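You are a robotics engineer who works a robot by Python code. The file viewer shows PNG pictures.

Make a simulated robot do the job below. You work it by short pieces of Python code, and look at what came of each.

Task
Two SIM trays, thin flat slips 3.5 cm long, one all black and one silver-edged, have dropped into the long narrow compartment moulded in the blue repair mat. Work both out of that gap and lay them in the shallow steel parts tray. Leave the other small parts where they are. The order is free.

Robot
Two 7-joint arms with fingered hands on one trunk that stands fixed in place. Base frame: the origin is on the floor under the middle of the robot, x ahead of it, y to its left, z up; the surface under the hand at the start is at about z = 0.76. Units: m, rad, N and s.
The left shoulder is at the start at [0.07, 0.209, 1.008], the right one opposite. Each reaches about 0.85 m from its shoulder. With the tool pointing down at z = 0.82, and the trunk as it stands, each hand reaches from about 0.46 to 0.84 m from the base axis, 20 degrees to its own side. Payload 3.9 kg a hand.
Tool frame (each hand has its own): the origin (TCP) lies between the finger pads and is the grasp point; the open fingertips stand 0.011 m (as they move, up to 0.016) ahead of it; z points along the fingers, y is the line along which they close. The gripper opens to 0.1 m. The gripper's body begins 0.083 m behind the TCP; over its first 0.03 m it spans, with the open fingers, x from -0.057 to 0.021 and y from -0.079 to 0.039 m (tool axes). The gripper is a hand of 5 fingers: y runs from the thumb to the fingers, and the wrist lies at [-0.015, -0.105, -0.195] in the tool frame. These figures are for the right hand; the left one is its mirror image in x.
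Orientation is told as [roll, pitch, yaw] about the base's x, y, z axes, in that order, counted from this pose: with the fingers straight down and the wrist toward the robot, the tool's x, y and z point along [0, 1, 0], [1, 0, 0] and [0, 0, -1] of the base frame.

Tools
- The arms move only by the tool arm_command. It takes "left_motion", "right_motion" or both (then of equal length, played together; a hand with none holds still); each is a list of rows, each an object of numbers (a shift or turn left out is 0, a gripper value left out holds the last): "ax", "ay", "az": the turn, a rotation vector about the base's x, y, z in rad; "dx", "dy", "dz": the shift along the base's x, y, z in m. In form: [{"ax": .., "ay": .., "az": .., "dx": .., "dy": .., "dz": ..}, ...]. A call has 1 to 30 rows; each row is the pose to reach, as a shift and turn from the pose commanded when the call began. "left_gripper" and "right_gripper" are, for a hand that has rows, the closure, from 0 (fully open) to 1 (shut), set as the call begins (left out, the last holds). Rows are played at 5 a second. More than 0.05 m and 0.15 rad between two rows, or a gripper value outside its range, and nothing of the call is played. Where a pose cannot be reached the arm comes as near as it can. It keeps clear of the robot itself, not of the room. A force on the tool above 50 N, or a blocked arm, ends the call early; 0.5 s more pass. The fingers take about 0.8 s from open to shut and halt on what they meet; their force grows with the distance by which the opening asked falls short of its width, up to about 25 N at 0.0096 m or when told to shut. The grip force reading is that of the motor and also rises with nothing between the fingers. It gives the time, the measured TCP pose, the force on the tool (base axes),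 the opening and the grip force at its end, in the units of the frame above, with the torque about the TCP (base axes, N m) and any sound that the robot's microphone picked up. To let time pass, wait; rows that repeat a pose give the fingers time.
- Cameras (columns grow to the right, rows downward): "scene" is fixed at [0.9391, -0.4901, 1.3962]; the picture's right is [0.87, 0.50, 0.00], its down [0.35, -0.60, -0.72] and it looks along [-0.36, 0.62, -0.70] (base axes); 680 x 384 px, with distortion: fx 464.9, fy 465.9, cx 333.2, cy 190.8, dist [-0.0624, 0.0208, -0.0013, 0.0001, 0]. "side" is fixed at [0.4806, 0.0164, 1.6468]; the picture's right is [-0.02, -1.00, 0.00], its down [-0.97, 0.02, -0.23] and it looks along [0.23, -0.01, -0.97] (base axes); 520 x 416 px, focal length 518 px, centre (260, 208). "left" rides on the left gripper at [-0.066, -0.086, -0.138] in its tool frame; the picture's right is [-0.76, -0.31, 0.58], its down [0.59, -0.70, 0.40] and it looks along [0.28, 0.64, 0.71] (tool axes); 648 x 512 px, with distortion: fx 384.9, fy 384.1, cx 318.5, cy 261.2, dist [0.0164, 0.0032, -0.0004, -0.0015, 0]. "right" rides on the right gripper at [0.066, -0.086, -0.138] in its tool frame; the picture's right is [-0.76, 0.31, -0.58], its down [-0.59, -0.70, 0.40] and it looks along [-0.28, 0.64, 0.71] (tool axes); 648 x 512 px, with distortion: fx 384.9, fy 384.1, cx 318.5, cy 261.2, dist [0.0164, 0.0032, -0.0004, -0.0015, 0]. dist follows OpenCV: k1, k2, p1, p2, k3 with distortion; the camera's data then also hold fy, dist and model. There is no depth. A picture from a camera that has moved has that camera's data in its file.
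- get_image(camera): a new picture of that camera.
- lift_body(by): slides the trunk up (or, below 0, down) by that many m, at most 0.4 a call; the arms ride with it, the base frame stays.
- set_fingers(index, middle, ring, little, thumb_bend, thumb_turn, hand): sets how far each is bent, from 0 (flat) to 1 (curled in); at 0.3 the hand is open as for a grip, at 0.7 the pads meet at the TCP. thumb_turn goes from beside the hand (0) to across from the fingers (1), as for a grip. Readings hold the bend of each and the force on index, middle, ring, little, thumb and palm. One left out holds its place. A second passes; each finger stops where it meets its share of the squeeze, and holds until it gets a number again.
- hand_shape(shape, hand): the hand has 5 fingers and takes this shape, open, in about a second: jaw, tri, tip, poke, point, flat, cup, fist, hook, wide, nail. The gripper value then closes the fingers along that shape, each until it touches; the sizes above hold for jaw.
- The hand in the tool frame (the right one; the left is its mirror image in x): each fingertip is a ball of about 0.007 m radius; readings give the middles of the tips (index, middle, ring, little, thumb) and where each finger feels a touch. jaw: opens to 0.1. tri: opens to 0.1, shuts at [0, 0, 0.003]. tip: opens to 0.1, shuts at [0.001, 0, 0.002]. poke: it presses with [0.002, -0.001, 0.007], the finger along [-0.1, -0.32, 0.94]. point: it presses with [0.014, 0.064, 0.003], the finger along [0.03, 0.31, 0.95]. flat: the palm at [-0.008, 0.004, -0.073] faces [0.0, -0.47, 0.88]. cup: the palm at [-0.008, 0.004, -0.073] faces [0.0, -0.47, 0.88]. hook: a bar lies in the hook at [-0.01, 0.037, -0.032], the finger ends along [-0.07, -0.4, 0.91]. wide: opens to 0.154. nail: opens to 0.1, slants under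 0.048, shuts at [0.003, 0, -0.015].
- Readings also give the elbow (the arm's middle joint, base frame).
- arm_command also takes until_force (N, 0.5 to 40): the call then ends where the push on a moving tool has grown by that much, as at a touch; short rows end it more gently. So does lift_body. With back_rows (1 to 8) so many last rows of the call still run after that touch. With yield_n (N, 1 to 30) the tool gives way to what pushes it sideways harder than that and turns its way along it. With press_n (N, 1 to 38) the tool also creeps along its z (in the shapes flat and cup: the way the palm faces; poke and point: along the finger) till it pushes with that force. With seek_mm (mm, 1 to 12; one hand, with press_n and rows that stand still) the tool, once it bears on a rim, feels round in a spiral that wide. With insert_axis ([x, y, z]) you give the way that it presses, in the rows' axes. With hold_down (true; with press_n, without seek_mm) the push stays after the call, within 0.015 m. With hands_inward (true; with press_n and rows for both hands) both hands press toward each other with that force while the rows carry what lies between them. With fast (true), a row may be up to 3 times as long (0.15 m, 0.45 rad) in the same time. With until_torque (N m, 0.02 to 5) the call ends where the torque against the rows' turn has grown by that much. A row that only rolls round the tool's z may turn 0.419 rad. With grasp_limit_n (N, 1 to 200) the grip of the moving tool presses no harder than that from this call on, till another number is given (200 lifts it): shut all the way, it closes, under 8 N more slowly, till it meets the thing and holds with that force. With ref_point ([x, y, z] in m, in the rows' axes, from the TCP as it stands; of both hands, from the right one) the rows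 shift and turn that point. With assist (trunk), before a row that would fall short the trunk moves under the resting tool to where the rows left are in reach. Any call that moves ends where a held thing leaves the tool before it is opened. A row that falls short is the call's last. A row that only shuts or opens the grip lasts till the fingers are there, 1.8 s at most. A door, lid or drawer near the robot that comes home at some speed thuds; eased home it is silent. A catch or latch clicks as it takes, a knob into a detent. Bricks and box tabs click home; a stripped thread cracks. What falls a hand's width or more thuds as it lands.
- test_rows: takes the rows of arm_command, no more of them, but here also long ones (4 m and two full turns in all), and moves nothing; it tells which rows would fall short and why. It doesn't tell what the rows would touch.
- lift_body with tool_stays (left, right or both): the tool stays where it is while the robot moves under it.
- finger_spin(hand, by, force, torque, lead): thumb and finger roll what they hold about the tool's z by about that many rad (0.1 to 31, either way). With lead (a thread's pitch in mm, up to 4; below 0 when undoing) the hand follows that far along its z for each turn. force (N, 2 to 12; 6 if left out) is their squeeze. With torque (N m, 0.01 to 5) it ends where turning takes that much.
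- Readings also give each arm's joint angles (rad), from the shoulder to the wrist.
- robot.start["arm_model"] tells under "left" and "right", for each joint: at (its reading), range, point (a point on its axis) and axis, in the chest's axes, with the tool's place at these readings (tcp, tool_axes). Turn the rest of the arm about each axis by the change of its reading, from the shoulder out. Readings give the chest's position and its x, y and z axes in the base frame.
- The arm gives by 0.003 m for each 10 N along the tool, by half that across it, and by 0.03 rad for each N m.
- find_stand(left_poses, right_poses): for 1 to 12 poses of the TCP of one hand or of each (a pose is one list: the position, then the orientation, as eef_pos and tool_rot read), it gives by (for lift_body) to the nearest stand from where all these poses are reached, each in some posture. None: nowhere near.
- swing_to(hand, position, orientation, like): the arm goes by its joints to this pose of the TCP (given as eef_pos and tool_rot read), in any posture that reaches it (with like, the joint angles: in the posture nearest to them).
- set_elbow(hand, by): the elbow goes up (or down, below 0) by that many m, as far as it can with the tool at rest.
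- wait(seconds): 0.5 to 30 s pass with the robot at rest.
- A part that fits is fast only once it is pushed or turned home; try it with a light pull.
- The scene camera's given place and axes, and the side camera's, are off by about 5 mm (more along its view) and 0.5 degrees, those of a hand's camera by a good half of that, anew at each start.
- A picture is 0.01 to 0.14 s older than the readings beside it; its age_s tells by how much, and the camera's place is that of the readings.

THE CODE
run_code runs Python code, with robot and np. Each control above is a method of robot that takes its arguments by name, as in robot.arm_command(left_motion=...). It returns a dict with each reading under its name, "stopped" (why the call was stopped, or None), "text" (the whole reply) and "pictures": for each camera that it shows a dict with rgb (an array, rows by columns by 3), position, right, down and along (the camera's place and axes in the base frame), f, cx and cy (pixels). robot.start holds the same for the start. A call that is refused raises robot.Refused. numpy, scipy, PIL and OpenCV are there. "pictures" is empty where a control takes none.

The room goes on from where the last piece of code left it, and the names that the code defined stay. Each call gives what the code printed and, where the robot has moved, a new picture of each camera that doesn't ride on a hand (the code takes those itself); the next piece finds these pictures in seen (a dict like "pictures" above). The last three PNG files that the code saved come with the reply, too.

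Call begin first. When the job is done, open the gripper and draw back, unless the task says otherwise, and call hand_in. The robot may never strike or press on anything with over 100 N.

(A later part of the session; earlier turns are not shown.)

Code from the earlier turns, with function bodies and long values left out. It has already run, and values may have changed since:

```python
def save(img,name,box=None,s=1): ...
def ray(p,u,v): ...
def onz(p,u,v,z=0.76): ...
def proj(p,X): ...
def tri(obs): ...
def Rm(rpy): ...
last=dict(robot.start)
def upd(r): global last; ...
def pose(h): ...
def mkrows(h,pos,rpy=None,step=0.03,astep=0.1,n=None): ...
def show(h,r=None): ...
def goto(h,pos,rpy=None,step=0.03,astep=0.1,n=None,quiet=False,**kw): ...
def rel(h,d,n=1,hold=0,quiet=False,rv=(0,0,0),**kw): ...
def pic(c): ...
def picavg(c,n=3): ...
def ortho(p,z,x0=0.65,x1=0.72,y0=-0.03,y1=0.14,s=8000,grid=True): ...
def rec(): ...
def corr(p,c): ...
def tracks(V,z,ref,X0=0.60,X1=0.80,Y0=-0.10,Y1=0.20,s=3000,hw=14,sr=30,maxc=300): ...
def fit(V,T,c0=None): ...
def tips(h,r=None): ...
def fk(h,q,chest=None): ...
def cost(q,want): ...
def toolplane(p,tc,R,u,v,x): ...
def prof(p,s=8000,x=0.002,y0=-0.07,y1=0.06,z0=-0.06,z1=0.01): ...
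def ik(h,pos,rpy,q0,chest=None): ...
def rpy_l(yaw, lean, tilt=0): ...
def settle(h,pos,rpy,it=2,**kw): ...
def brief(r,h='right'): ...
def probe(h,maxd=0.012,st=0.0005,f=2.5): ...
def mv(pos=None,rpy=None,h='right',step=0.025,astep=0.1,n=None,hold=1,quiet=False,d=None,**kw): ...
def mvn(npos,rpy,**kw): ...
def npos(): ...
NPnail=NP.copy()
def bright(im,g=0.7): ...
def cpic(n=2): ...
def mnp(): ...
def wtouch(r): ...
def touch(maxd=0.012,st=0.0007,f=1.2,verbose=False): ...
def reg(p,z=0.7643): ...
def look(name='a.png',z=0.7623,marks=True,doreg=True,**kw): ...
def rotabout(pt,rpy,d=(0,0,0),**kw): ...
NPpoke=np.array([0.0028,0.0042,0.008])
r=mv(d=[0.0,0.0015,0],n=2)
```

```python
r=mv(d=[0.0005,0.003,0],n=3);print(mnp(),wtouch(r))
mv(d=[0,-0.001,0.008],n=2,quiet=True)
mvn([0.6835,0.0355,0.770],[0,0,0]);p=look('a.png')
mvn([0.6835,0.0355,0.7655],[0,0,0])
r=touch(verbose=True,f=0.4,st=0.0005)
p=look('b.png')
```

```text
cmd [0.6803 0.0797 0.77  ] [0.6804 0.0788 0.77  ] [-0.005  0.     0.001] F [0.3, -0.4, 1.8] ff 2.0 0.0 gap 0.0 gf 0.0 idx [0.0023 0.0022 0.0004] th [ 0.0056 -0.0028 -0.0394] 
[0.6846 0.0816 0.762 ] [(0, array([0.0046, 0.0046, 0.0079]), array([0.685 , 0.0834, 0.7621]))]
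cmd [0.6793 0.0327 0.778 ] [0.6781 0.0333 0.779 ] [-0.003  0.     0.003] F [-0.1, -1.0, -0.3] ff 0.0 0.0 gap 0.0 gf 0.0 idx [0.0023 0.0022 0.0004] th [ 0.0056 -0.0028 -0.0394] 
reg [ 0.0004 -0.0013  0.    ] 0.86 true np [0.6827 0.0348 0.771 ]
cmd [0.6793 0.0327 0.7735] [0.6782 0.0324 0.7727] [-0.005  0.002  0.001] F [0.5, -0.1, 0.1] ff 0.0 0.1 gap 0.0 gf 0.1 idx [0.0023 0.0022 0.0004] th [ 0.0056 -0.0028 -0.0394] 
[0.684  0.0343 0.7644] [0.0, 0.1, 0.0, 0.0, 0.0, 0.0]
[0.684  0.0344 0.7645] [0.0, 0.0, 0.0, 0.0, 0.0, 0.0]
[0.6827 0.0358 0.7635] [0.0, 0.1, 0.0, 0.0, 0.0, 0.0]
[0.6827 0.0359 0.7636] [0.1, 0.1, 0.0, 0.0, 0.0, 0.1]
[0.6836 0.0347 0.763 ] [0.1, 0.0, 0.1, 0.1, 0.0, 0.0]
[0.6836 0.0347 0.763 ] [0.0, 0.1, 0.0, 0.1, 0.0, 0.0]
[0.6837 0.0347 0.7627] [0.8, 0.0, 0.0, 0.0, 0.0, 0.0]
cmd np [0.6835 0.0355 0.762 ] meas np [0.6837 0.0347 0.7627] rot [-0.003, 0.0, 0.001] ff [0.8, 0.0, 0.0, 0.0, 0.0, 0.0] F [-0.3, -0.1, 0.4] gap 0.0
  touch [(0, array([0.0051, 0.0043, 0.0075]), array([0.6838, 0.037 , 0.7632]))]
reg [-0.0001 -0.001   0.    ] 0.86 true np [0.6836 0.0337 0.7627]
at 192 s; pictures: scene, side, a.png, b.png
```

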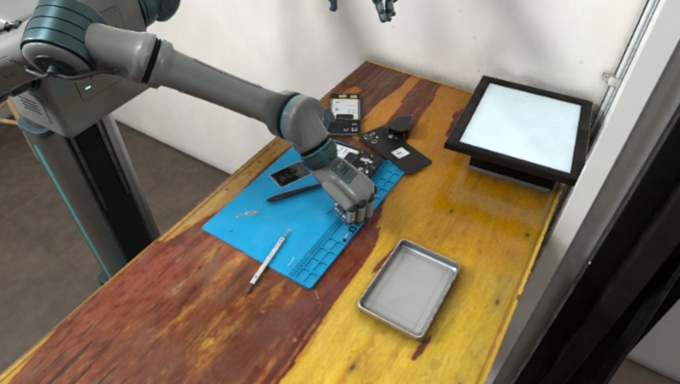

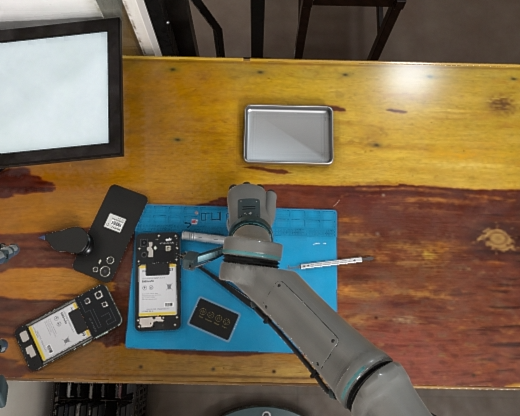

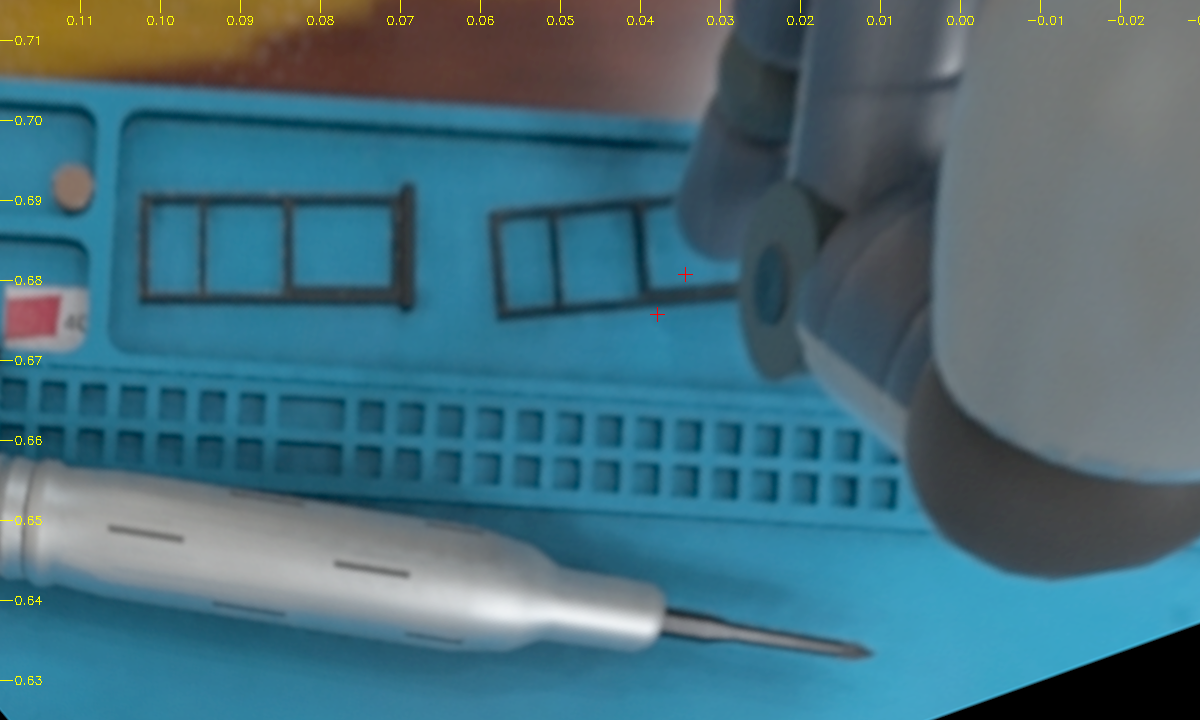

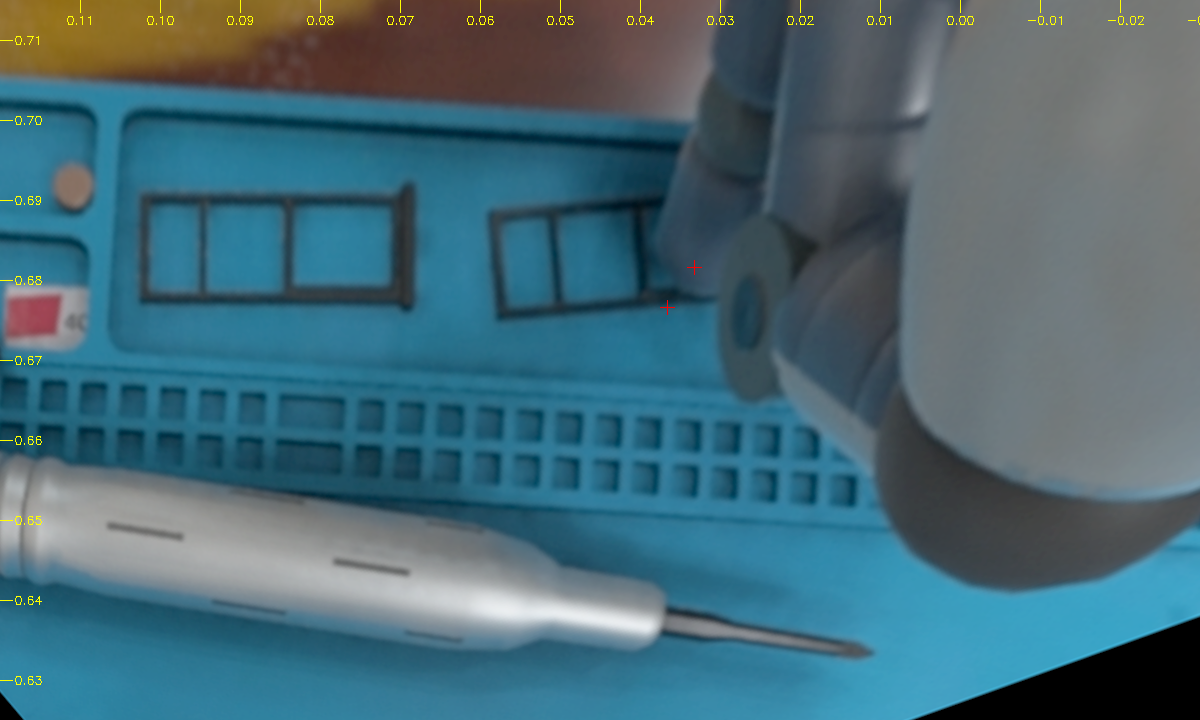

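```python
r=mv(d=[0,0.0055,0],n=4);print(mnp(),wtouch(r))
r=mv(d=[-0.005,0.0,0],n=4);print(mnp(),wtouch(r))
p=look('a.png')
```

```text
cmd [0.6793 0.0382 0.77  ] [0.6801 0.0383 0.7703] [-0.005  0.002  0.003] F [-0.4, -0.2, 0.5] ff 0.3 0.1 gap 0.0 gf 0.0 idx [0.0023 0.0022 0.0004] th [ 0.0056 -0.0028 -0.0394] 
[0.6843 0.0411 0.7623] [(0, array([0.0054, 0.0056, 0.0074]), array([0.6857, 0.0437, 0.7629]))]
cmd [0.6743 0.0382 0.77  ] [0.6749 0.0372 0.7697] [-0.003  0.     0.001] F [0.4, 0.1, 2.3] ff 1.6 0.1 gap 0.0 gf 0.1 idx [0.0023 0.0022 0.0004] th [ 0.0056 -0.0028 -0.0394] 
[0.6791 0.04   0.7617] [(0, array([0.005 , 0.006 , 0.0075]), array([0.6809, 0.0422, 0.7622]))]
reg [ 0.0001 -0.0004  0.    ] 0.82 true np [0.6792 0.0396 0.7617]
at 194 s; pictures: scene, side, a.png
```

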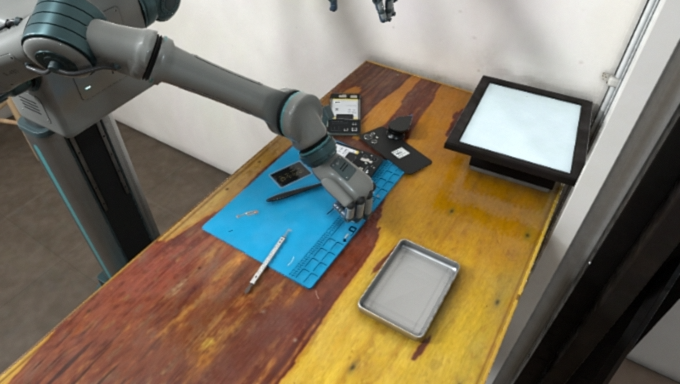

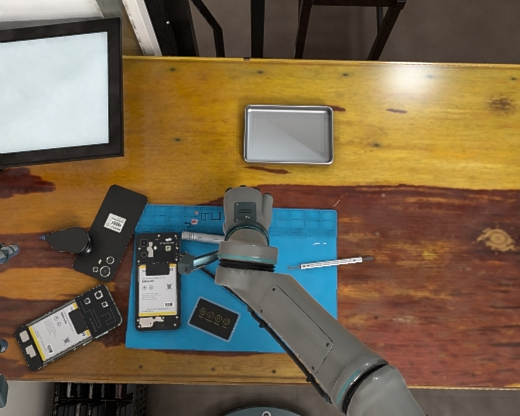

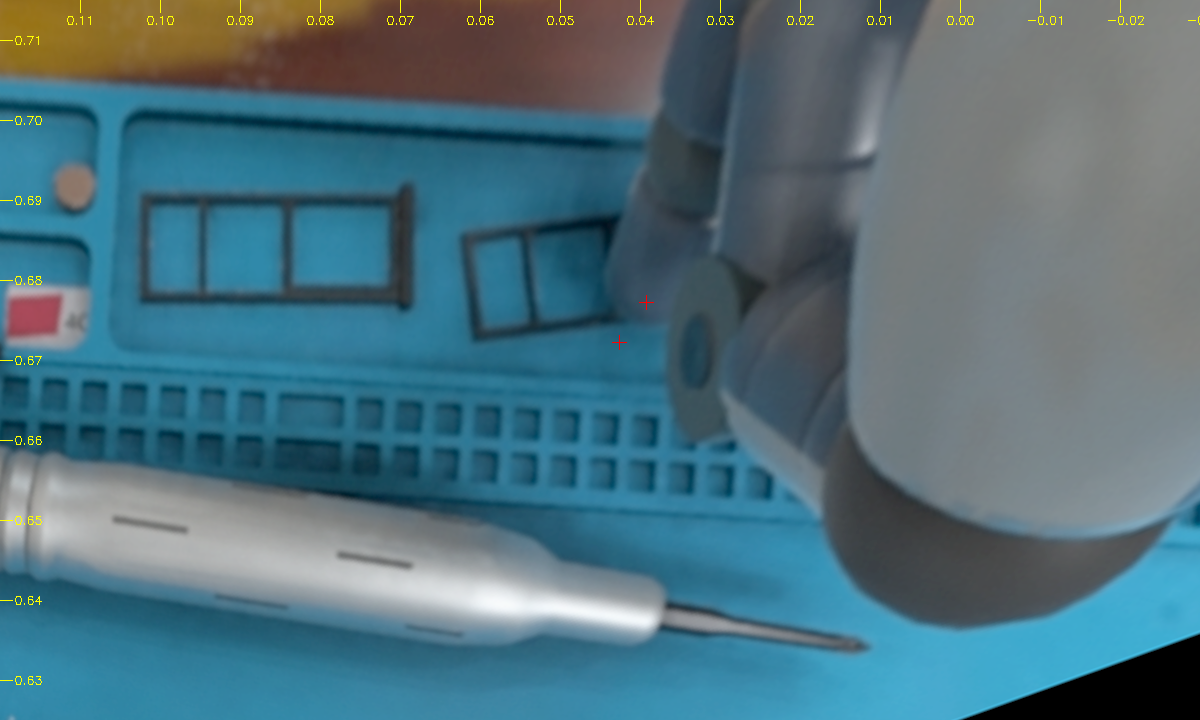

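```python
r=mv(d=[0.001,-0.0035,0],n=3);print(mnp(),wtouch(r))
r=mv(d=[-0.0045,0.0,0],n=4);print(mnp(),wtouch(r))
mv(d=[0.001,0,0.008],n=2,quiet=True)
mvn([0.680,0.02,0.785],[0,0,-0.2]);p=look('a.png')
```

```text
cmd [0.6753 0.0347 0.77  ] [0.6748 0.034  0.7696] [-0.005  0.002  0.003] F [0.0, 0.7, 0.6] ff 1.0 0.1 gap 0.0 gf 0.1 idx [ 0.0034  0.0014 -0.0001] th [ 0.0056 -0.0028 -0.0394] 
[0.679  0.0368 0.7616] [(0, array([0.0047, 0.0041, 0.0082]), array([0.6789, 0.0387, 0.7614]))]
cmd [0.6708 0.0347 0.77  ] [0.6715 0.0328 0.7709] [-0.003  0.     0.003] F [-0.3, -0.1, 1.4] ff 2.1 0.0 gap 0.0 gf 0.1 idx [0.0027 0.0019 0.0006] th [ 0.0056 -0.0028 -0.0394] 
[0.6757 0.0356 0.7629] [(0, array([0.0055, 0.0044, 0.008 ]), array([0.6759, 0.0383, 0.7629]))]
cmd [0.6753 0.0181 0.793 ] [0.6759 0.0161 0.7912] [ 0.     0.002 -0.196] F [0.0, -0.5, -0.5] ff 0.0 0.0 gap 0.0 gf 0.1 idx [0.0027 0.0019 0.0006] th [ 0.0056 -0.0028 -0.0394] 
reg [0.0009 0.0003 0.    ] 0.68 true np [0.6814 0.0183 0.7832]
at 198 s; pictures: scene, side, a.png
```

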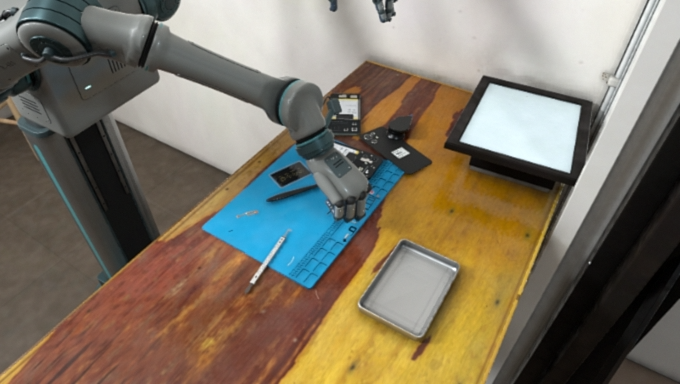

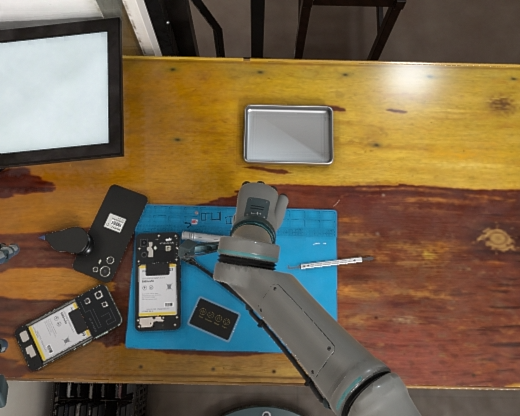

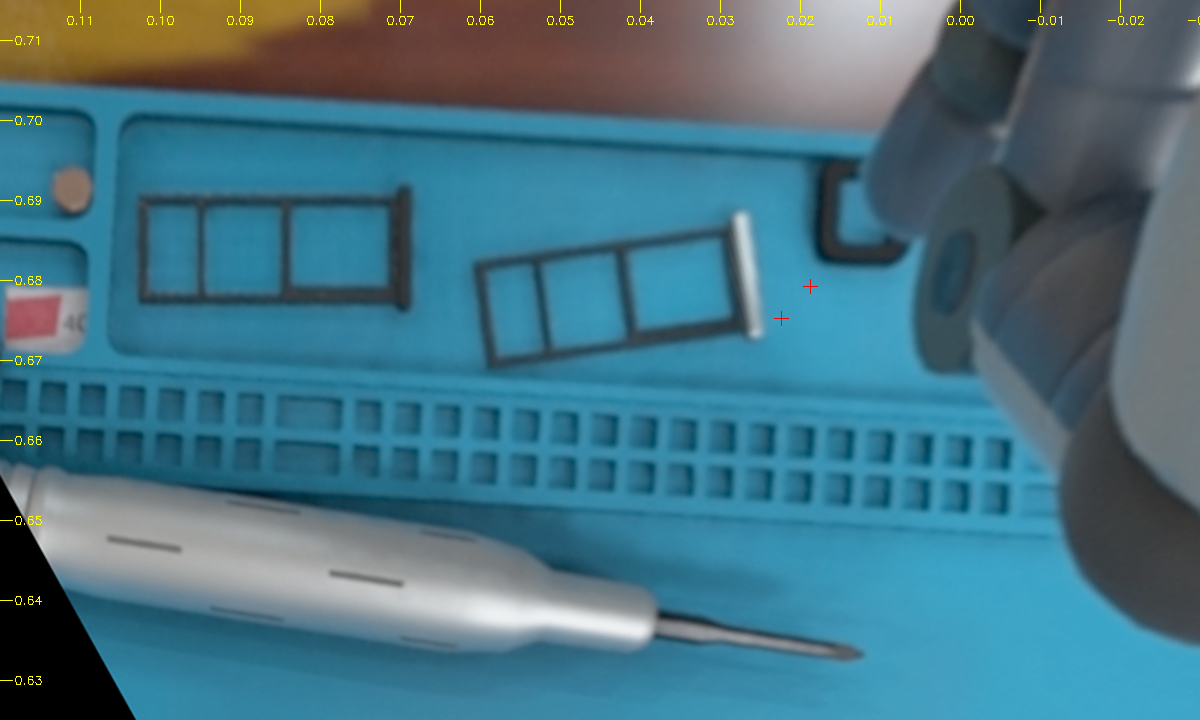

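```python
NP=np.array([0.0063,0.005,0.0078])
mvn([0.6775,0.0558,0.775],[-0.3,0,0]);mvn([0.6775,0.0558,0.766],[-0.3,0,0]);p=look('a.png')
r=touch(verbose=True,f=0.4,st=0.0005)
p=look('b.png')
```

```text
cmd [0.6725 0.0521 0.7843] [0.673  0.0502 0.7847] [-0.302  0.003  0.003] F [0.2, 1.3, -0.4] ff 0.1 0.0 gap 0.0 gf 0.1 idx [0.0027 0.0019 0.0006] th [ 0.0056 -0.0028 -0.0394] 
cmd [0.6725 0.0521 0.7753] [0.6712 0.0506 0.775 ] [-0.3    0.001  0.003] F [-0.6, -0.2, 0.4] ff 0.0 0.0 gap 0.0 gf 0.1 idx [0.0027 0.0019 0.0006] th [ 0.0056 -0.0028 -0.0394] 
reg [ 0.002  -0.0006  0.    ] 0.64 true np [0.6782 0.0537 0.7657]
[0.6762 0.0543 0.7657] [0.1, 0.1, 0.0, 0.0, 0.0, 0.0]
[0.6767 0.0551 0.7651] [0.0, 0.0, 0.0, 0.1, 0.0, 0.0]
[0.6781 0.0552 0.7639] [0.0, 0.0, 0.1, 0.0, 0.0, 0.0]
[0.6782 0.0551 0.764 ] [0.0, 0.0, 0.1, 0.1, 0.0, 0.0]
[0.6781 0.0548 0.7622] [0.4, 0.0, 0.0, 0.0, 0.1, 0.0]
[0.6781 0.0549 0.7622] [0.2, 0.0, 0.0, 0.0, 0.1, 0.0]
[0.678  0.055  0.7622] [0.2, 0.1, 0.1, 0.1, 0.0, 0.1]
[0.6781 0.055  0.7619] [1.7, 0.0, 0.1, 0.0, 0.0, 0.0]
cmd np [0.6775 0.0558 0.762 ] meas np [0.6781 0.055  0.7619] rot [-0.3, 0.001, 0.003] ff [1.7, 0.0, 0.1, 0.0, 0.0, 0.0] F [0.6, 0.0, 0.9] gap 0.0
  touch [(0, array([0.0048, 0.0054, 0.0083]), array([0.6785, 0.0534, 0.7618]))]
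reg [ 0.0015 -0.001   0.    ] 0.62 true np [0.6796 0.054  0.7619]
at 204 s; pictures: scene, side, a.png, b.png
```

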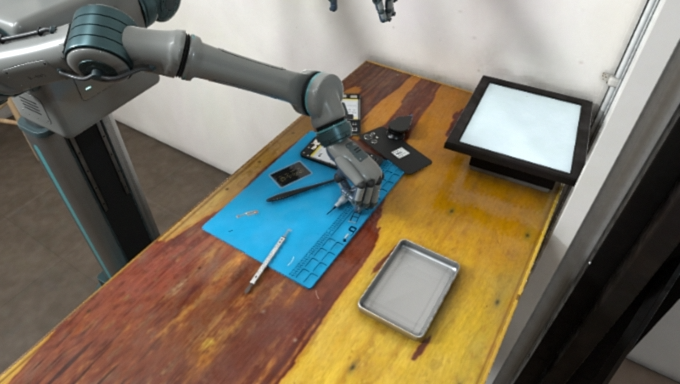

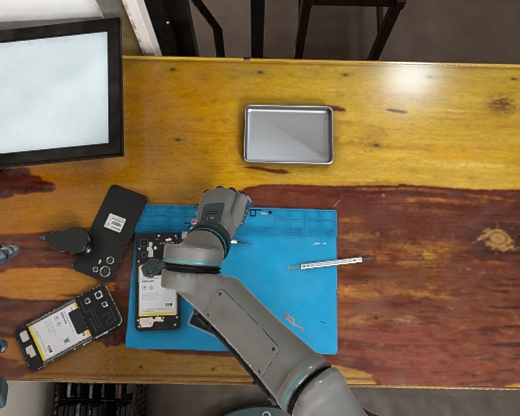

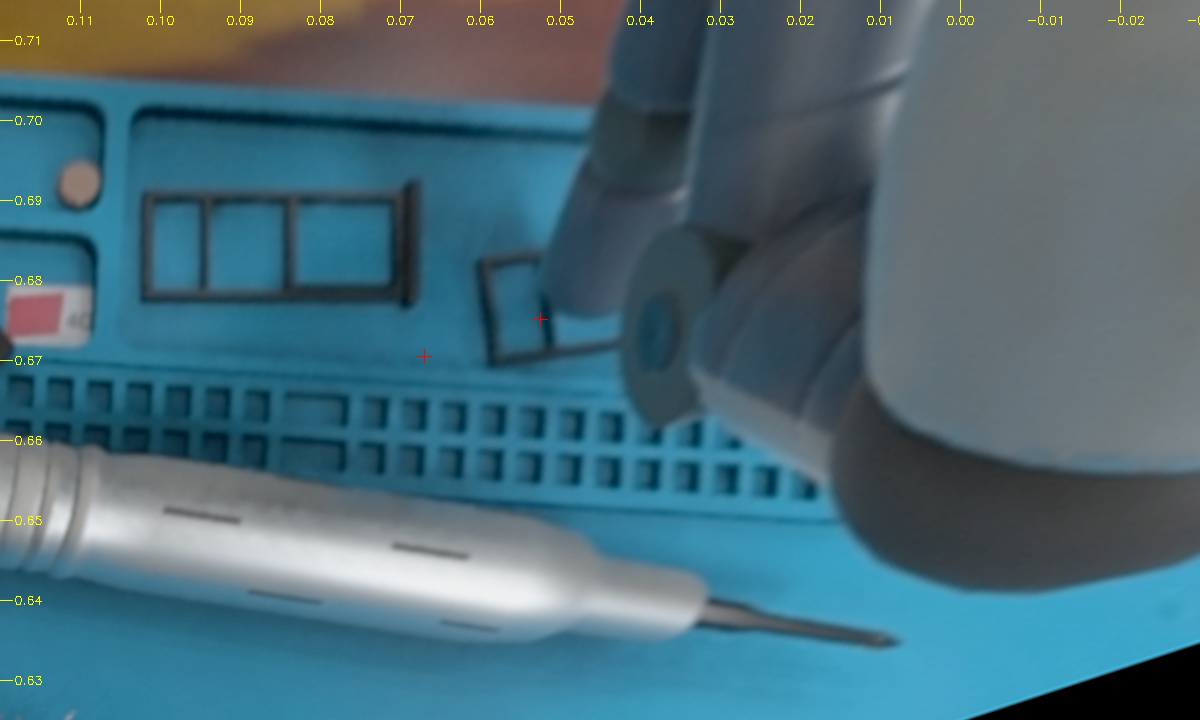

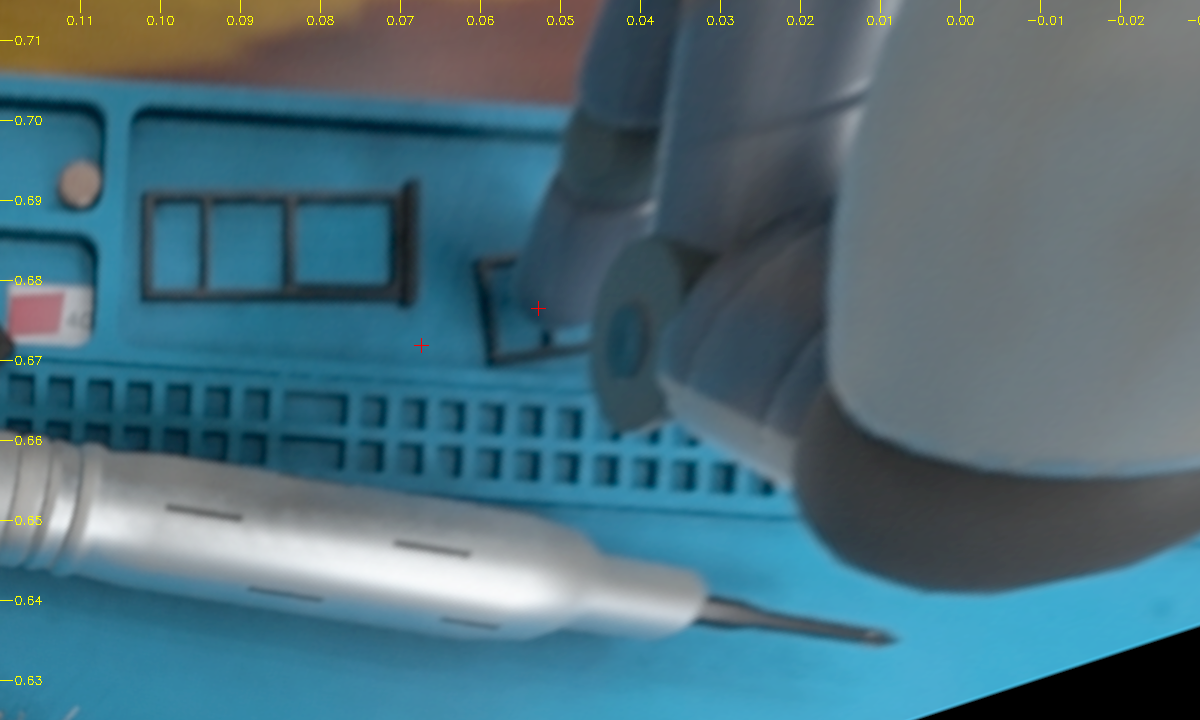

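```python
r=mv(d=[0.0,0.004,0.0002],n=3);print(mnp(),wtouch(r))
r=mv(d=[0.005,0.002,0.0],n=4);print(mnp(),wtouch(r))
r=mv(d=[0.005,0.001,0.0],n=4);print(mnp(),wtouch(r))
p=look('b.png')
```

```text
cmd [0.6725 0.0561 0.7715] [0.6715 0.0556 0.7718] [-0.3    0.001  0.003] F [-0.5, -0.4, 0.5] ff 0.0 0.0 gap 0.0 gf 0.1 idx [0.0027 0.0019 0.0006] th [ 0.0056 -0.0028 -0.0394] 
[0.6765 0.0593 0.7625] []
cmd [0.6775 0.0581 0.7715] [0.6779 0.0568 0.7709] [-0.3    0.003  0.003] F [-0.7, 0.0, 0.2] ff 0.0 0.0 gap 0.0 gf 0.0 idx [0.0027 0.0019 0.0006] th [ 0.0056 -0.0028 -0.0394] 
[0.6829 0.0605 0.7616] []
cmd [0.6825 0.0591 0.7715] [0.6819 0.0574 0.7713] [-0.3    0.001  0.003] F [-0.8, -0.2, 0.6] ff 0.2 0.1 gap 0.0 gf 0.1 idx [0.0027 0.0019 0.0006] th [ 0.0056 -0.0028 -0.0394] 
[0.6869 0.0611 0.762 ] []
reg [ 0.0015 -0.0004  0.    ] 0.57 true np [0.6884 0.0608 0.762 ]
at 208 s; pictures: scene, side, b.png
```

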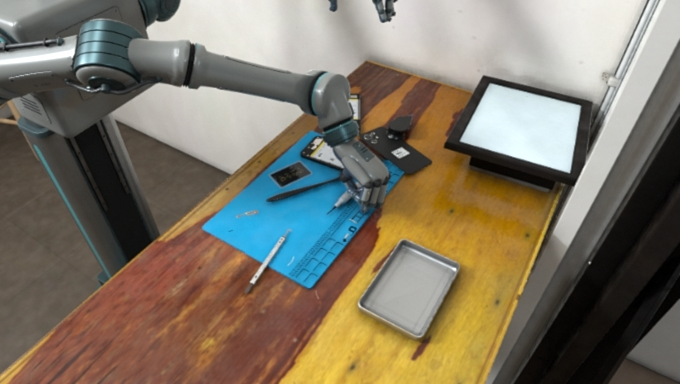

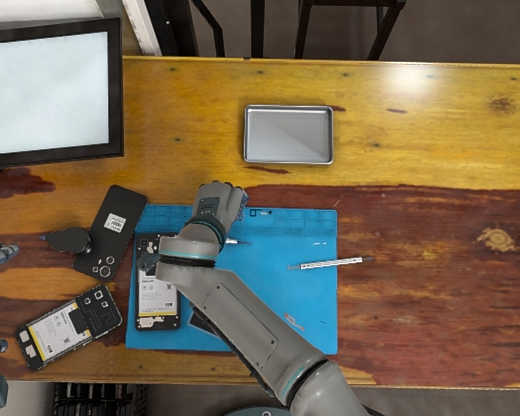

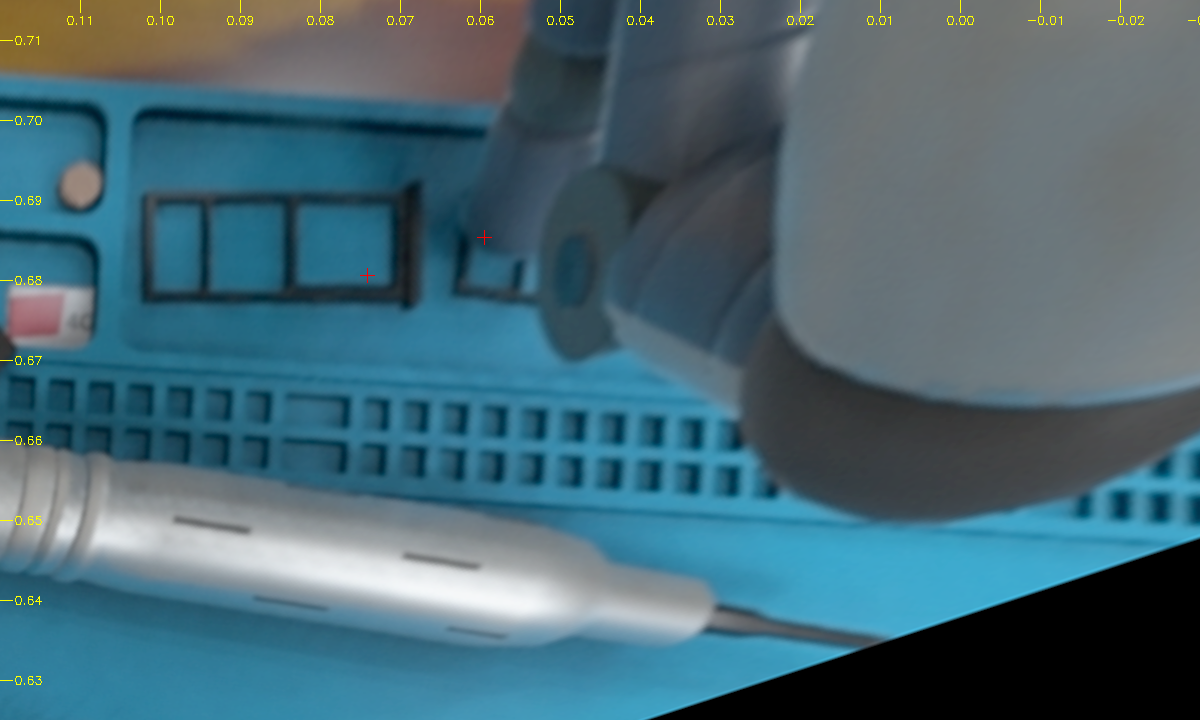

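```python
r=mv(d=[0.0035,0.0015,0.0],n=4);print(mnp(),wtouch(r))
mv(d=[-0.001,-0.0005,0.008],n=2,quiet=True)
mvn([0.684,0.03,0.82],[0,0,0],quiet=True)
r=upd(robot.hand_shape(shape='nail',hand='right'));NP=NPnail.copy()
mv(right_gripper=0.86,hold=5)
mvn([0.684,0.0,0.80],[0,0,0.3],quiet=True);p=look('a.png')
mvn([0.682,0.02,0.80],rpy_l(1.32,-0.06,-0.03));p=look('b.png')
save(bright(p['rgb']),'c.png',None,2)
print(last['right_joint angles'],last['right_elbow'])
```

```text
cmd [0.686  0.0606 0.7715] [0.6862 0.0602 0.7712] [-0.3    0.001  0.003] F [-0.2, -0.1, -0.2] ff 0.1 0.1 gap 0.0 gf 0.0 idx [0.0027 0.0019 0.0006] th [ 0.0056 -0.0028 -0.0394] 
[0.6912 0.0639 0.7619] []
cmd [0.679  0.0237 0.8278] [0.6796 0.0235 0.828 ] [ 0.    -0.001  0.003] F [0.0, -0.5, 0.2] ff 0.0 0.0 gap 0.0125 gf 0.1 idx [ 0.0039  0.0144 -0.0143] th [ 0.0025 -0.0156 -0.0147] 
reg [ 0.0004 -0.0019  0.    ] 0.92 true np [ 0.6835 -0.0023  0.8008]
cmd [0.6854 0.0194 0.7932] [0.6843 0.0176 0.7936] [-0.058 -0.03   1.321] F [-0.3, -0.3, 0.8] ff 0.0 0.0 gap 0.0125 gf 0.1 idx [ 0.0039  0.0144 -0.0143] th [ 0.0025 -0.0156 -0.0147] 
reg [ 0.0013 -0.001   0.    ] 0.89 true np [0.6822 0.0172 0.8004]
[1.585, 0.208, 1.459, 0.754, -0.656, -1.194, -0.63] [0.3593, -0.2424, 1.0055]
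at 220 s; pictures: scene, side, a.png, b.png, c.png
```

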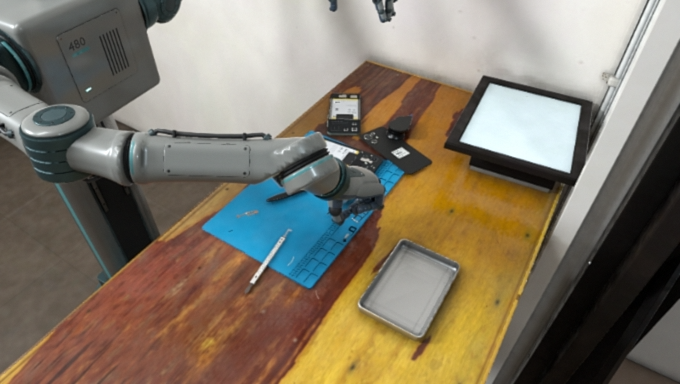

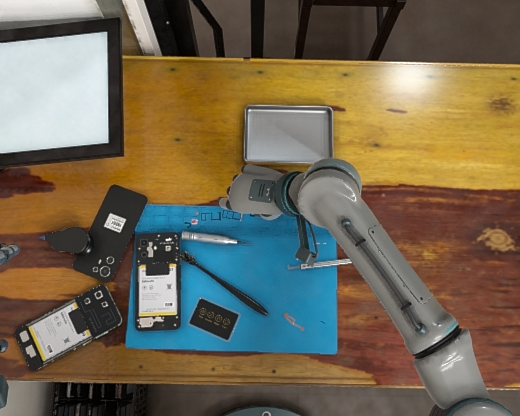

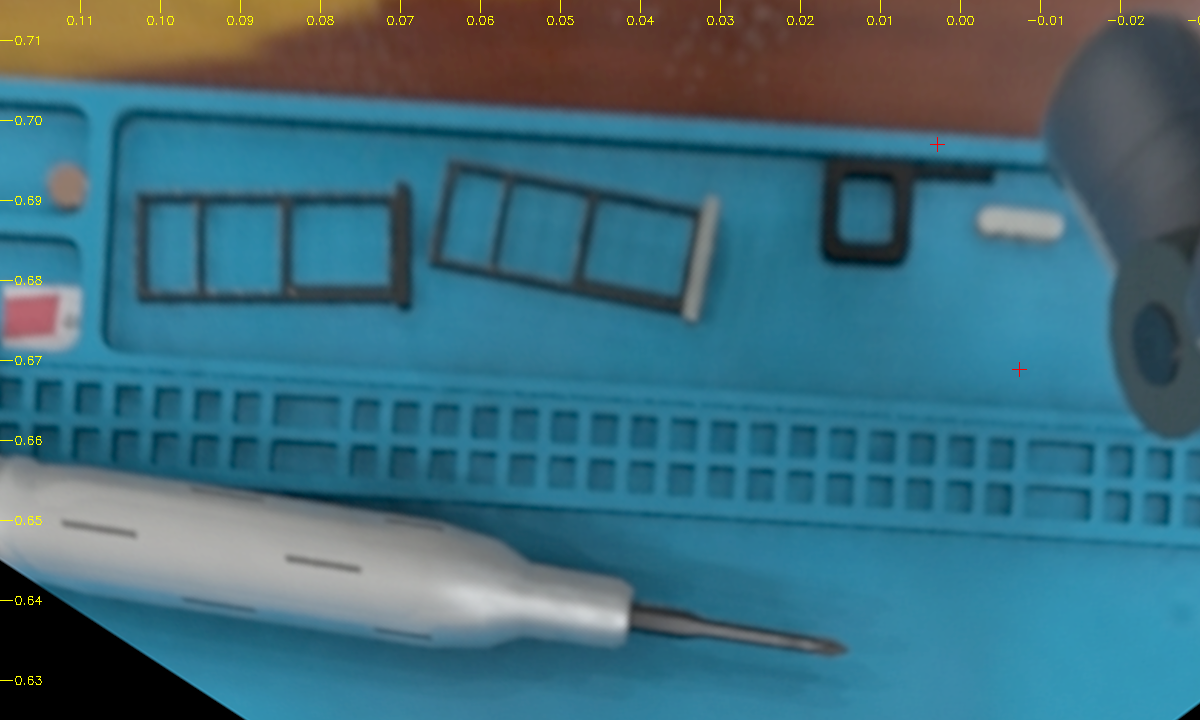

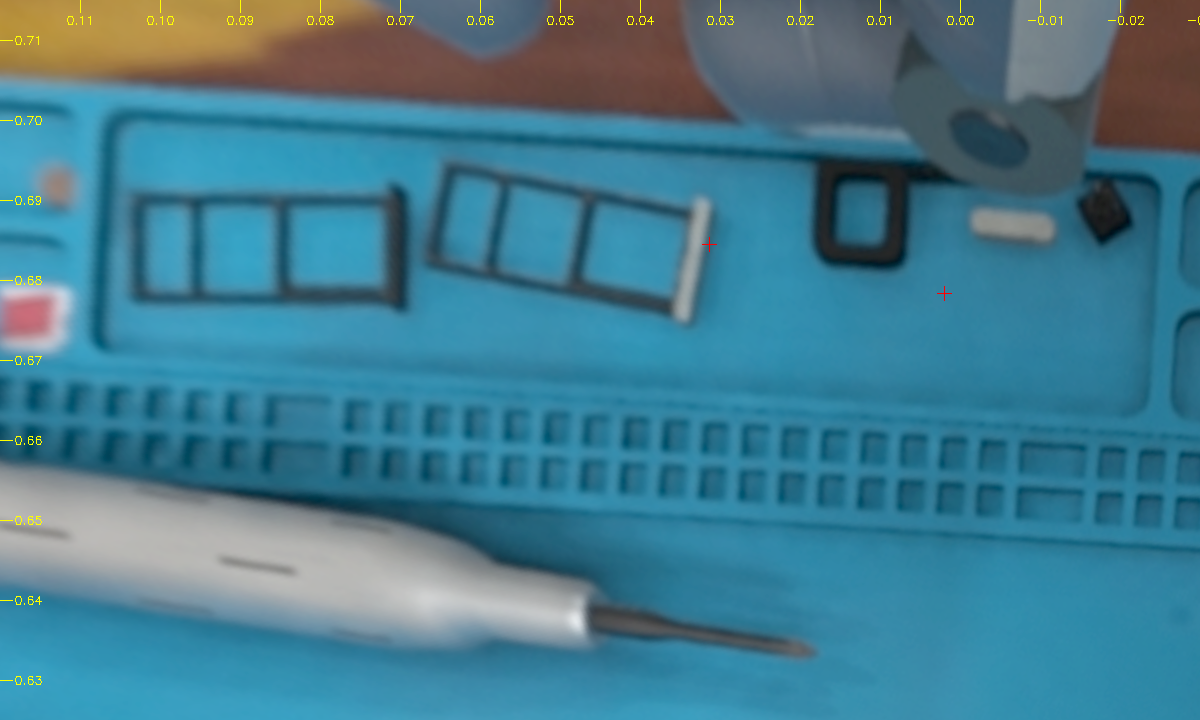

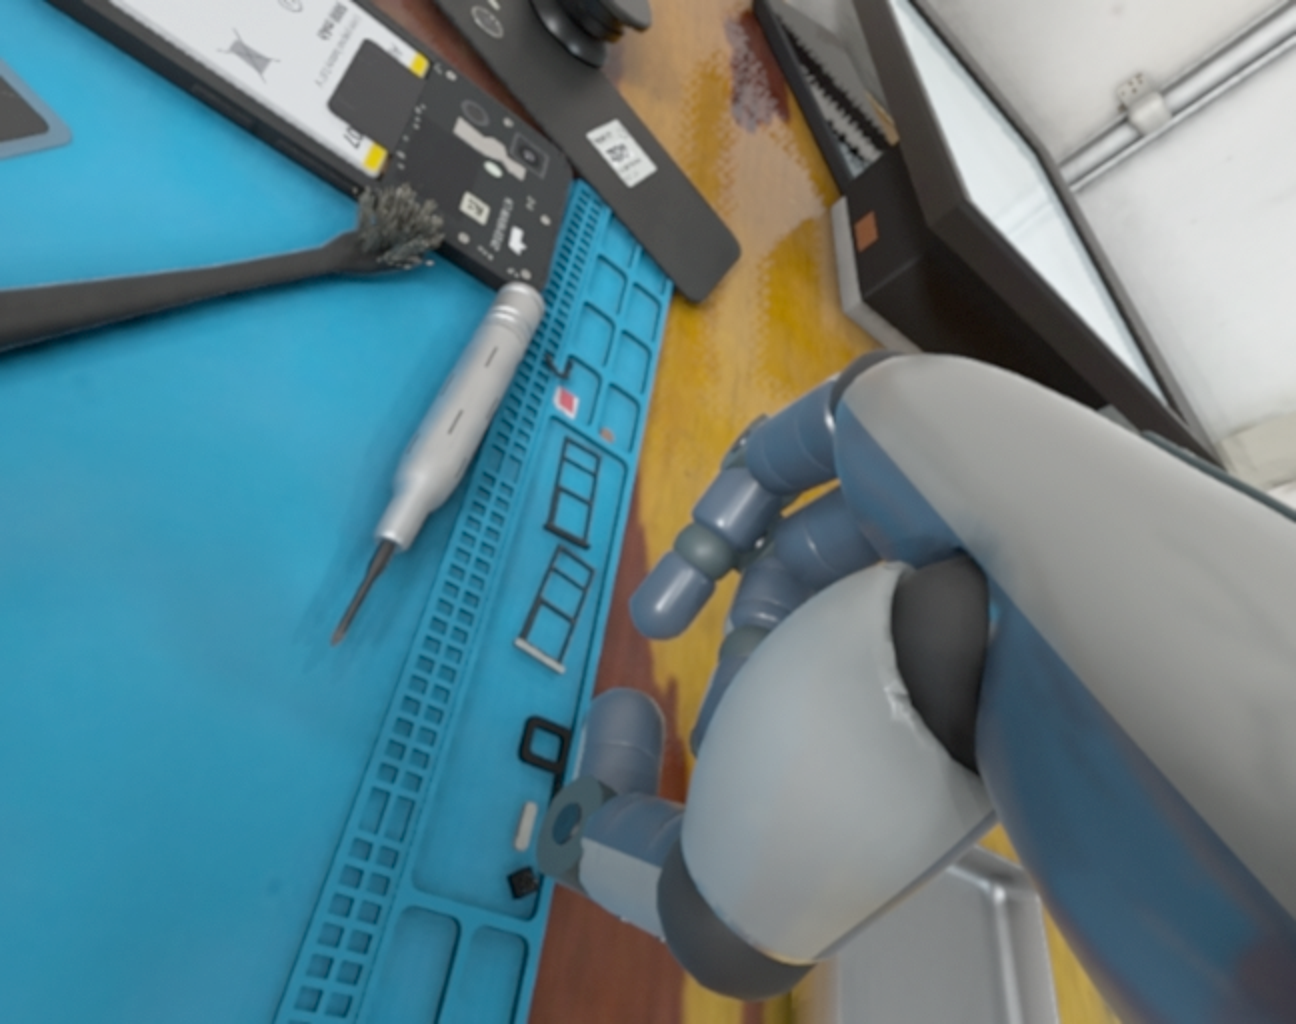

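```python
RG=rpy_l(1.37,-0.04,-0.015)
print(robot.test_rows(right_motion=mkrows('right',np.array([0.6836,0.0388,0.761])-Rm(RG)@NP,RG))['text'].split('\n')[0])
mvn([0.6836,0.0392,0.775],RG)
mvn([0.6836,0.0392,0.768],RG);p=look('a.png')
print(last['right_joint angles'])
```

```text
every row is in reach
cmd [0.6868 0.0386 0.7681] [0.6865 0.0358 0.7681] [-0.038 -0.016  1.37 ] F [-0.3, 0.6, 0.3] ff 0.1 0.1 gap 0.0125 gf 0.0 idx [ 0.0039  0.0144 -0.0143] th [ 0.0025 -0.0156 -0.0147] 
cmd [0.6868 0.0386 0.7611] [0.6867 0.0366 0.7623] [-0.038 -0.016  1.37 ] F [-0.5, 0.1, 0.1] ff 0.0 0.0 gap 0.0125 gf 0.1 idx [ 0.0039  0.0144 -0.0143] th [ 0.0025 -0.0156 -0.0147] 
reg [ 0.0013 -0.0015  0.    ] 0.74 true np [0.6847 0.0356 0.7692]
[1.517, 0.054, 1.475, 0.517, -0.606, -1.264, -0.737]
at 222 s; pictures: scene, side, a.png
```

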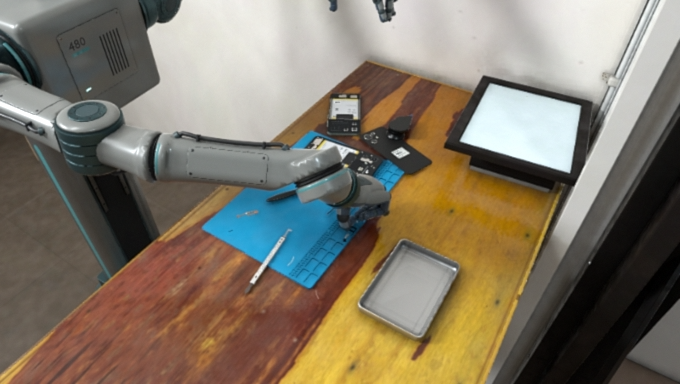

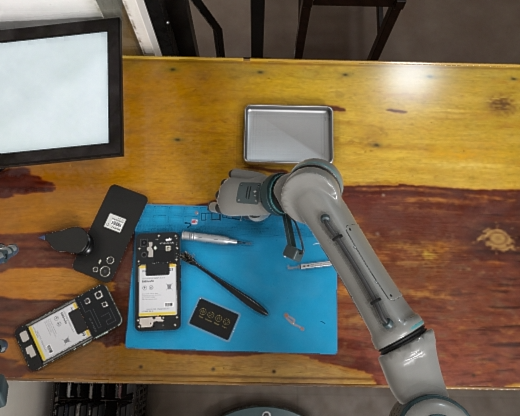

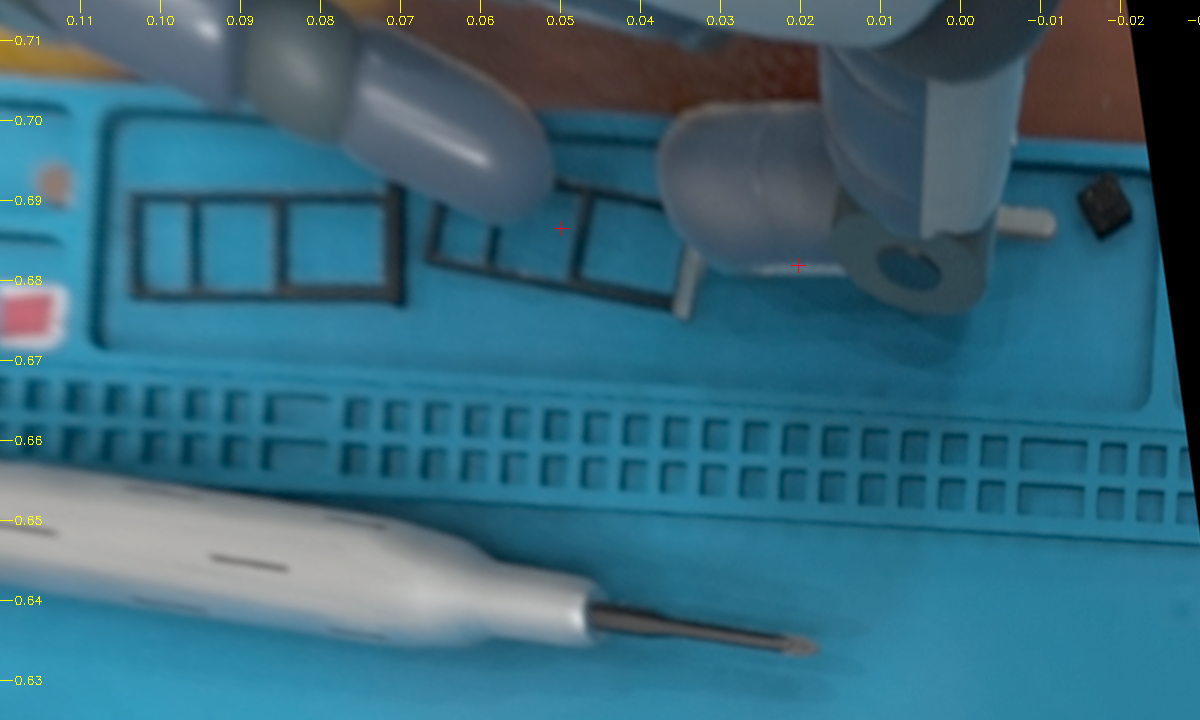

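```python
mv(d=[-0.0005,0.003,-0.002]);p=look('a.png')
r=touch(verbose=True,f=1.8,st=0.0006)
p=look('b.png')
```

```text
cmd [0.6863 0.0416 0.7591] [0.6864 0.0398 0.7585] [-0.038 -0.016  1.37 ] F [0.6, 0.0, 0.5] ff 0.0 0.1 gap 0.0125 gf 0.0 idx [ 0.0039  0.0144 -0.0143] th [ 0.0025 -0.0156 -0.0147] 
reg [0.0014 0.0011 0.    ] 0.72 true np [0.6846 0.0415 0.7654]
[0.6831 0.0419 0.7639] [0.0, 0.0, 0.1, 0.0, 0.0, 0.1]
[0.683  0.0418 0.7638] [0.1, 0.1, 0.0, 0.1, 0.0, 0.0]
[0.6831 0.0418 0.7643] [0.0, 0.0, 0.1, 0.0, 0.5, 0.1]
[0.6823 0.0416 0.764 ] [0.0, 0.0, 0.0, 0.0, 1.3, 0.0]
[0.682  0.0415 0.7636] [0.5, 0.0, 0.1, 0.0, 1.2, 0.1]
[0.6821 0.0413 0.7636] [0.4, 0.0, 0.0, 0.1, 1.7, 0.0]
cmd np [0.6831 0.0422 0.7624] meas np [0.6821 0.0413 0.7636] rot [-0.038, -0.016, 1.368] ff [0.4, 0.0, 0.0, 0.1, 1.7, 0.0] F [0.1, -0.4, 2.0] gap 0.0133
  touch [(0, array([ 0.0065,  0.0135, -0.0059]), array([0.6814, 0.0553, 0.7626])), (4, array([ 0.0005, -0.0091, -0.0079]), array([0.6827, 0.0319, 0.7644]))]
reg [ 0.0024 -0.001   0.    ] 0.71 true np [0.6845 0.0403 0.7636]
at 226 s; pictures: scene, side, a.png, b.png
```

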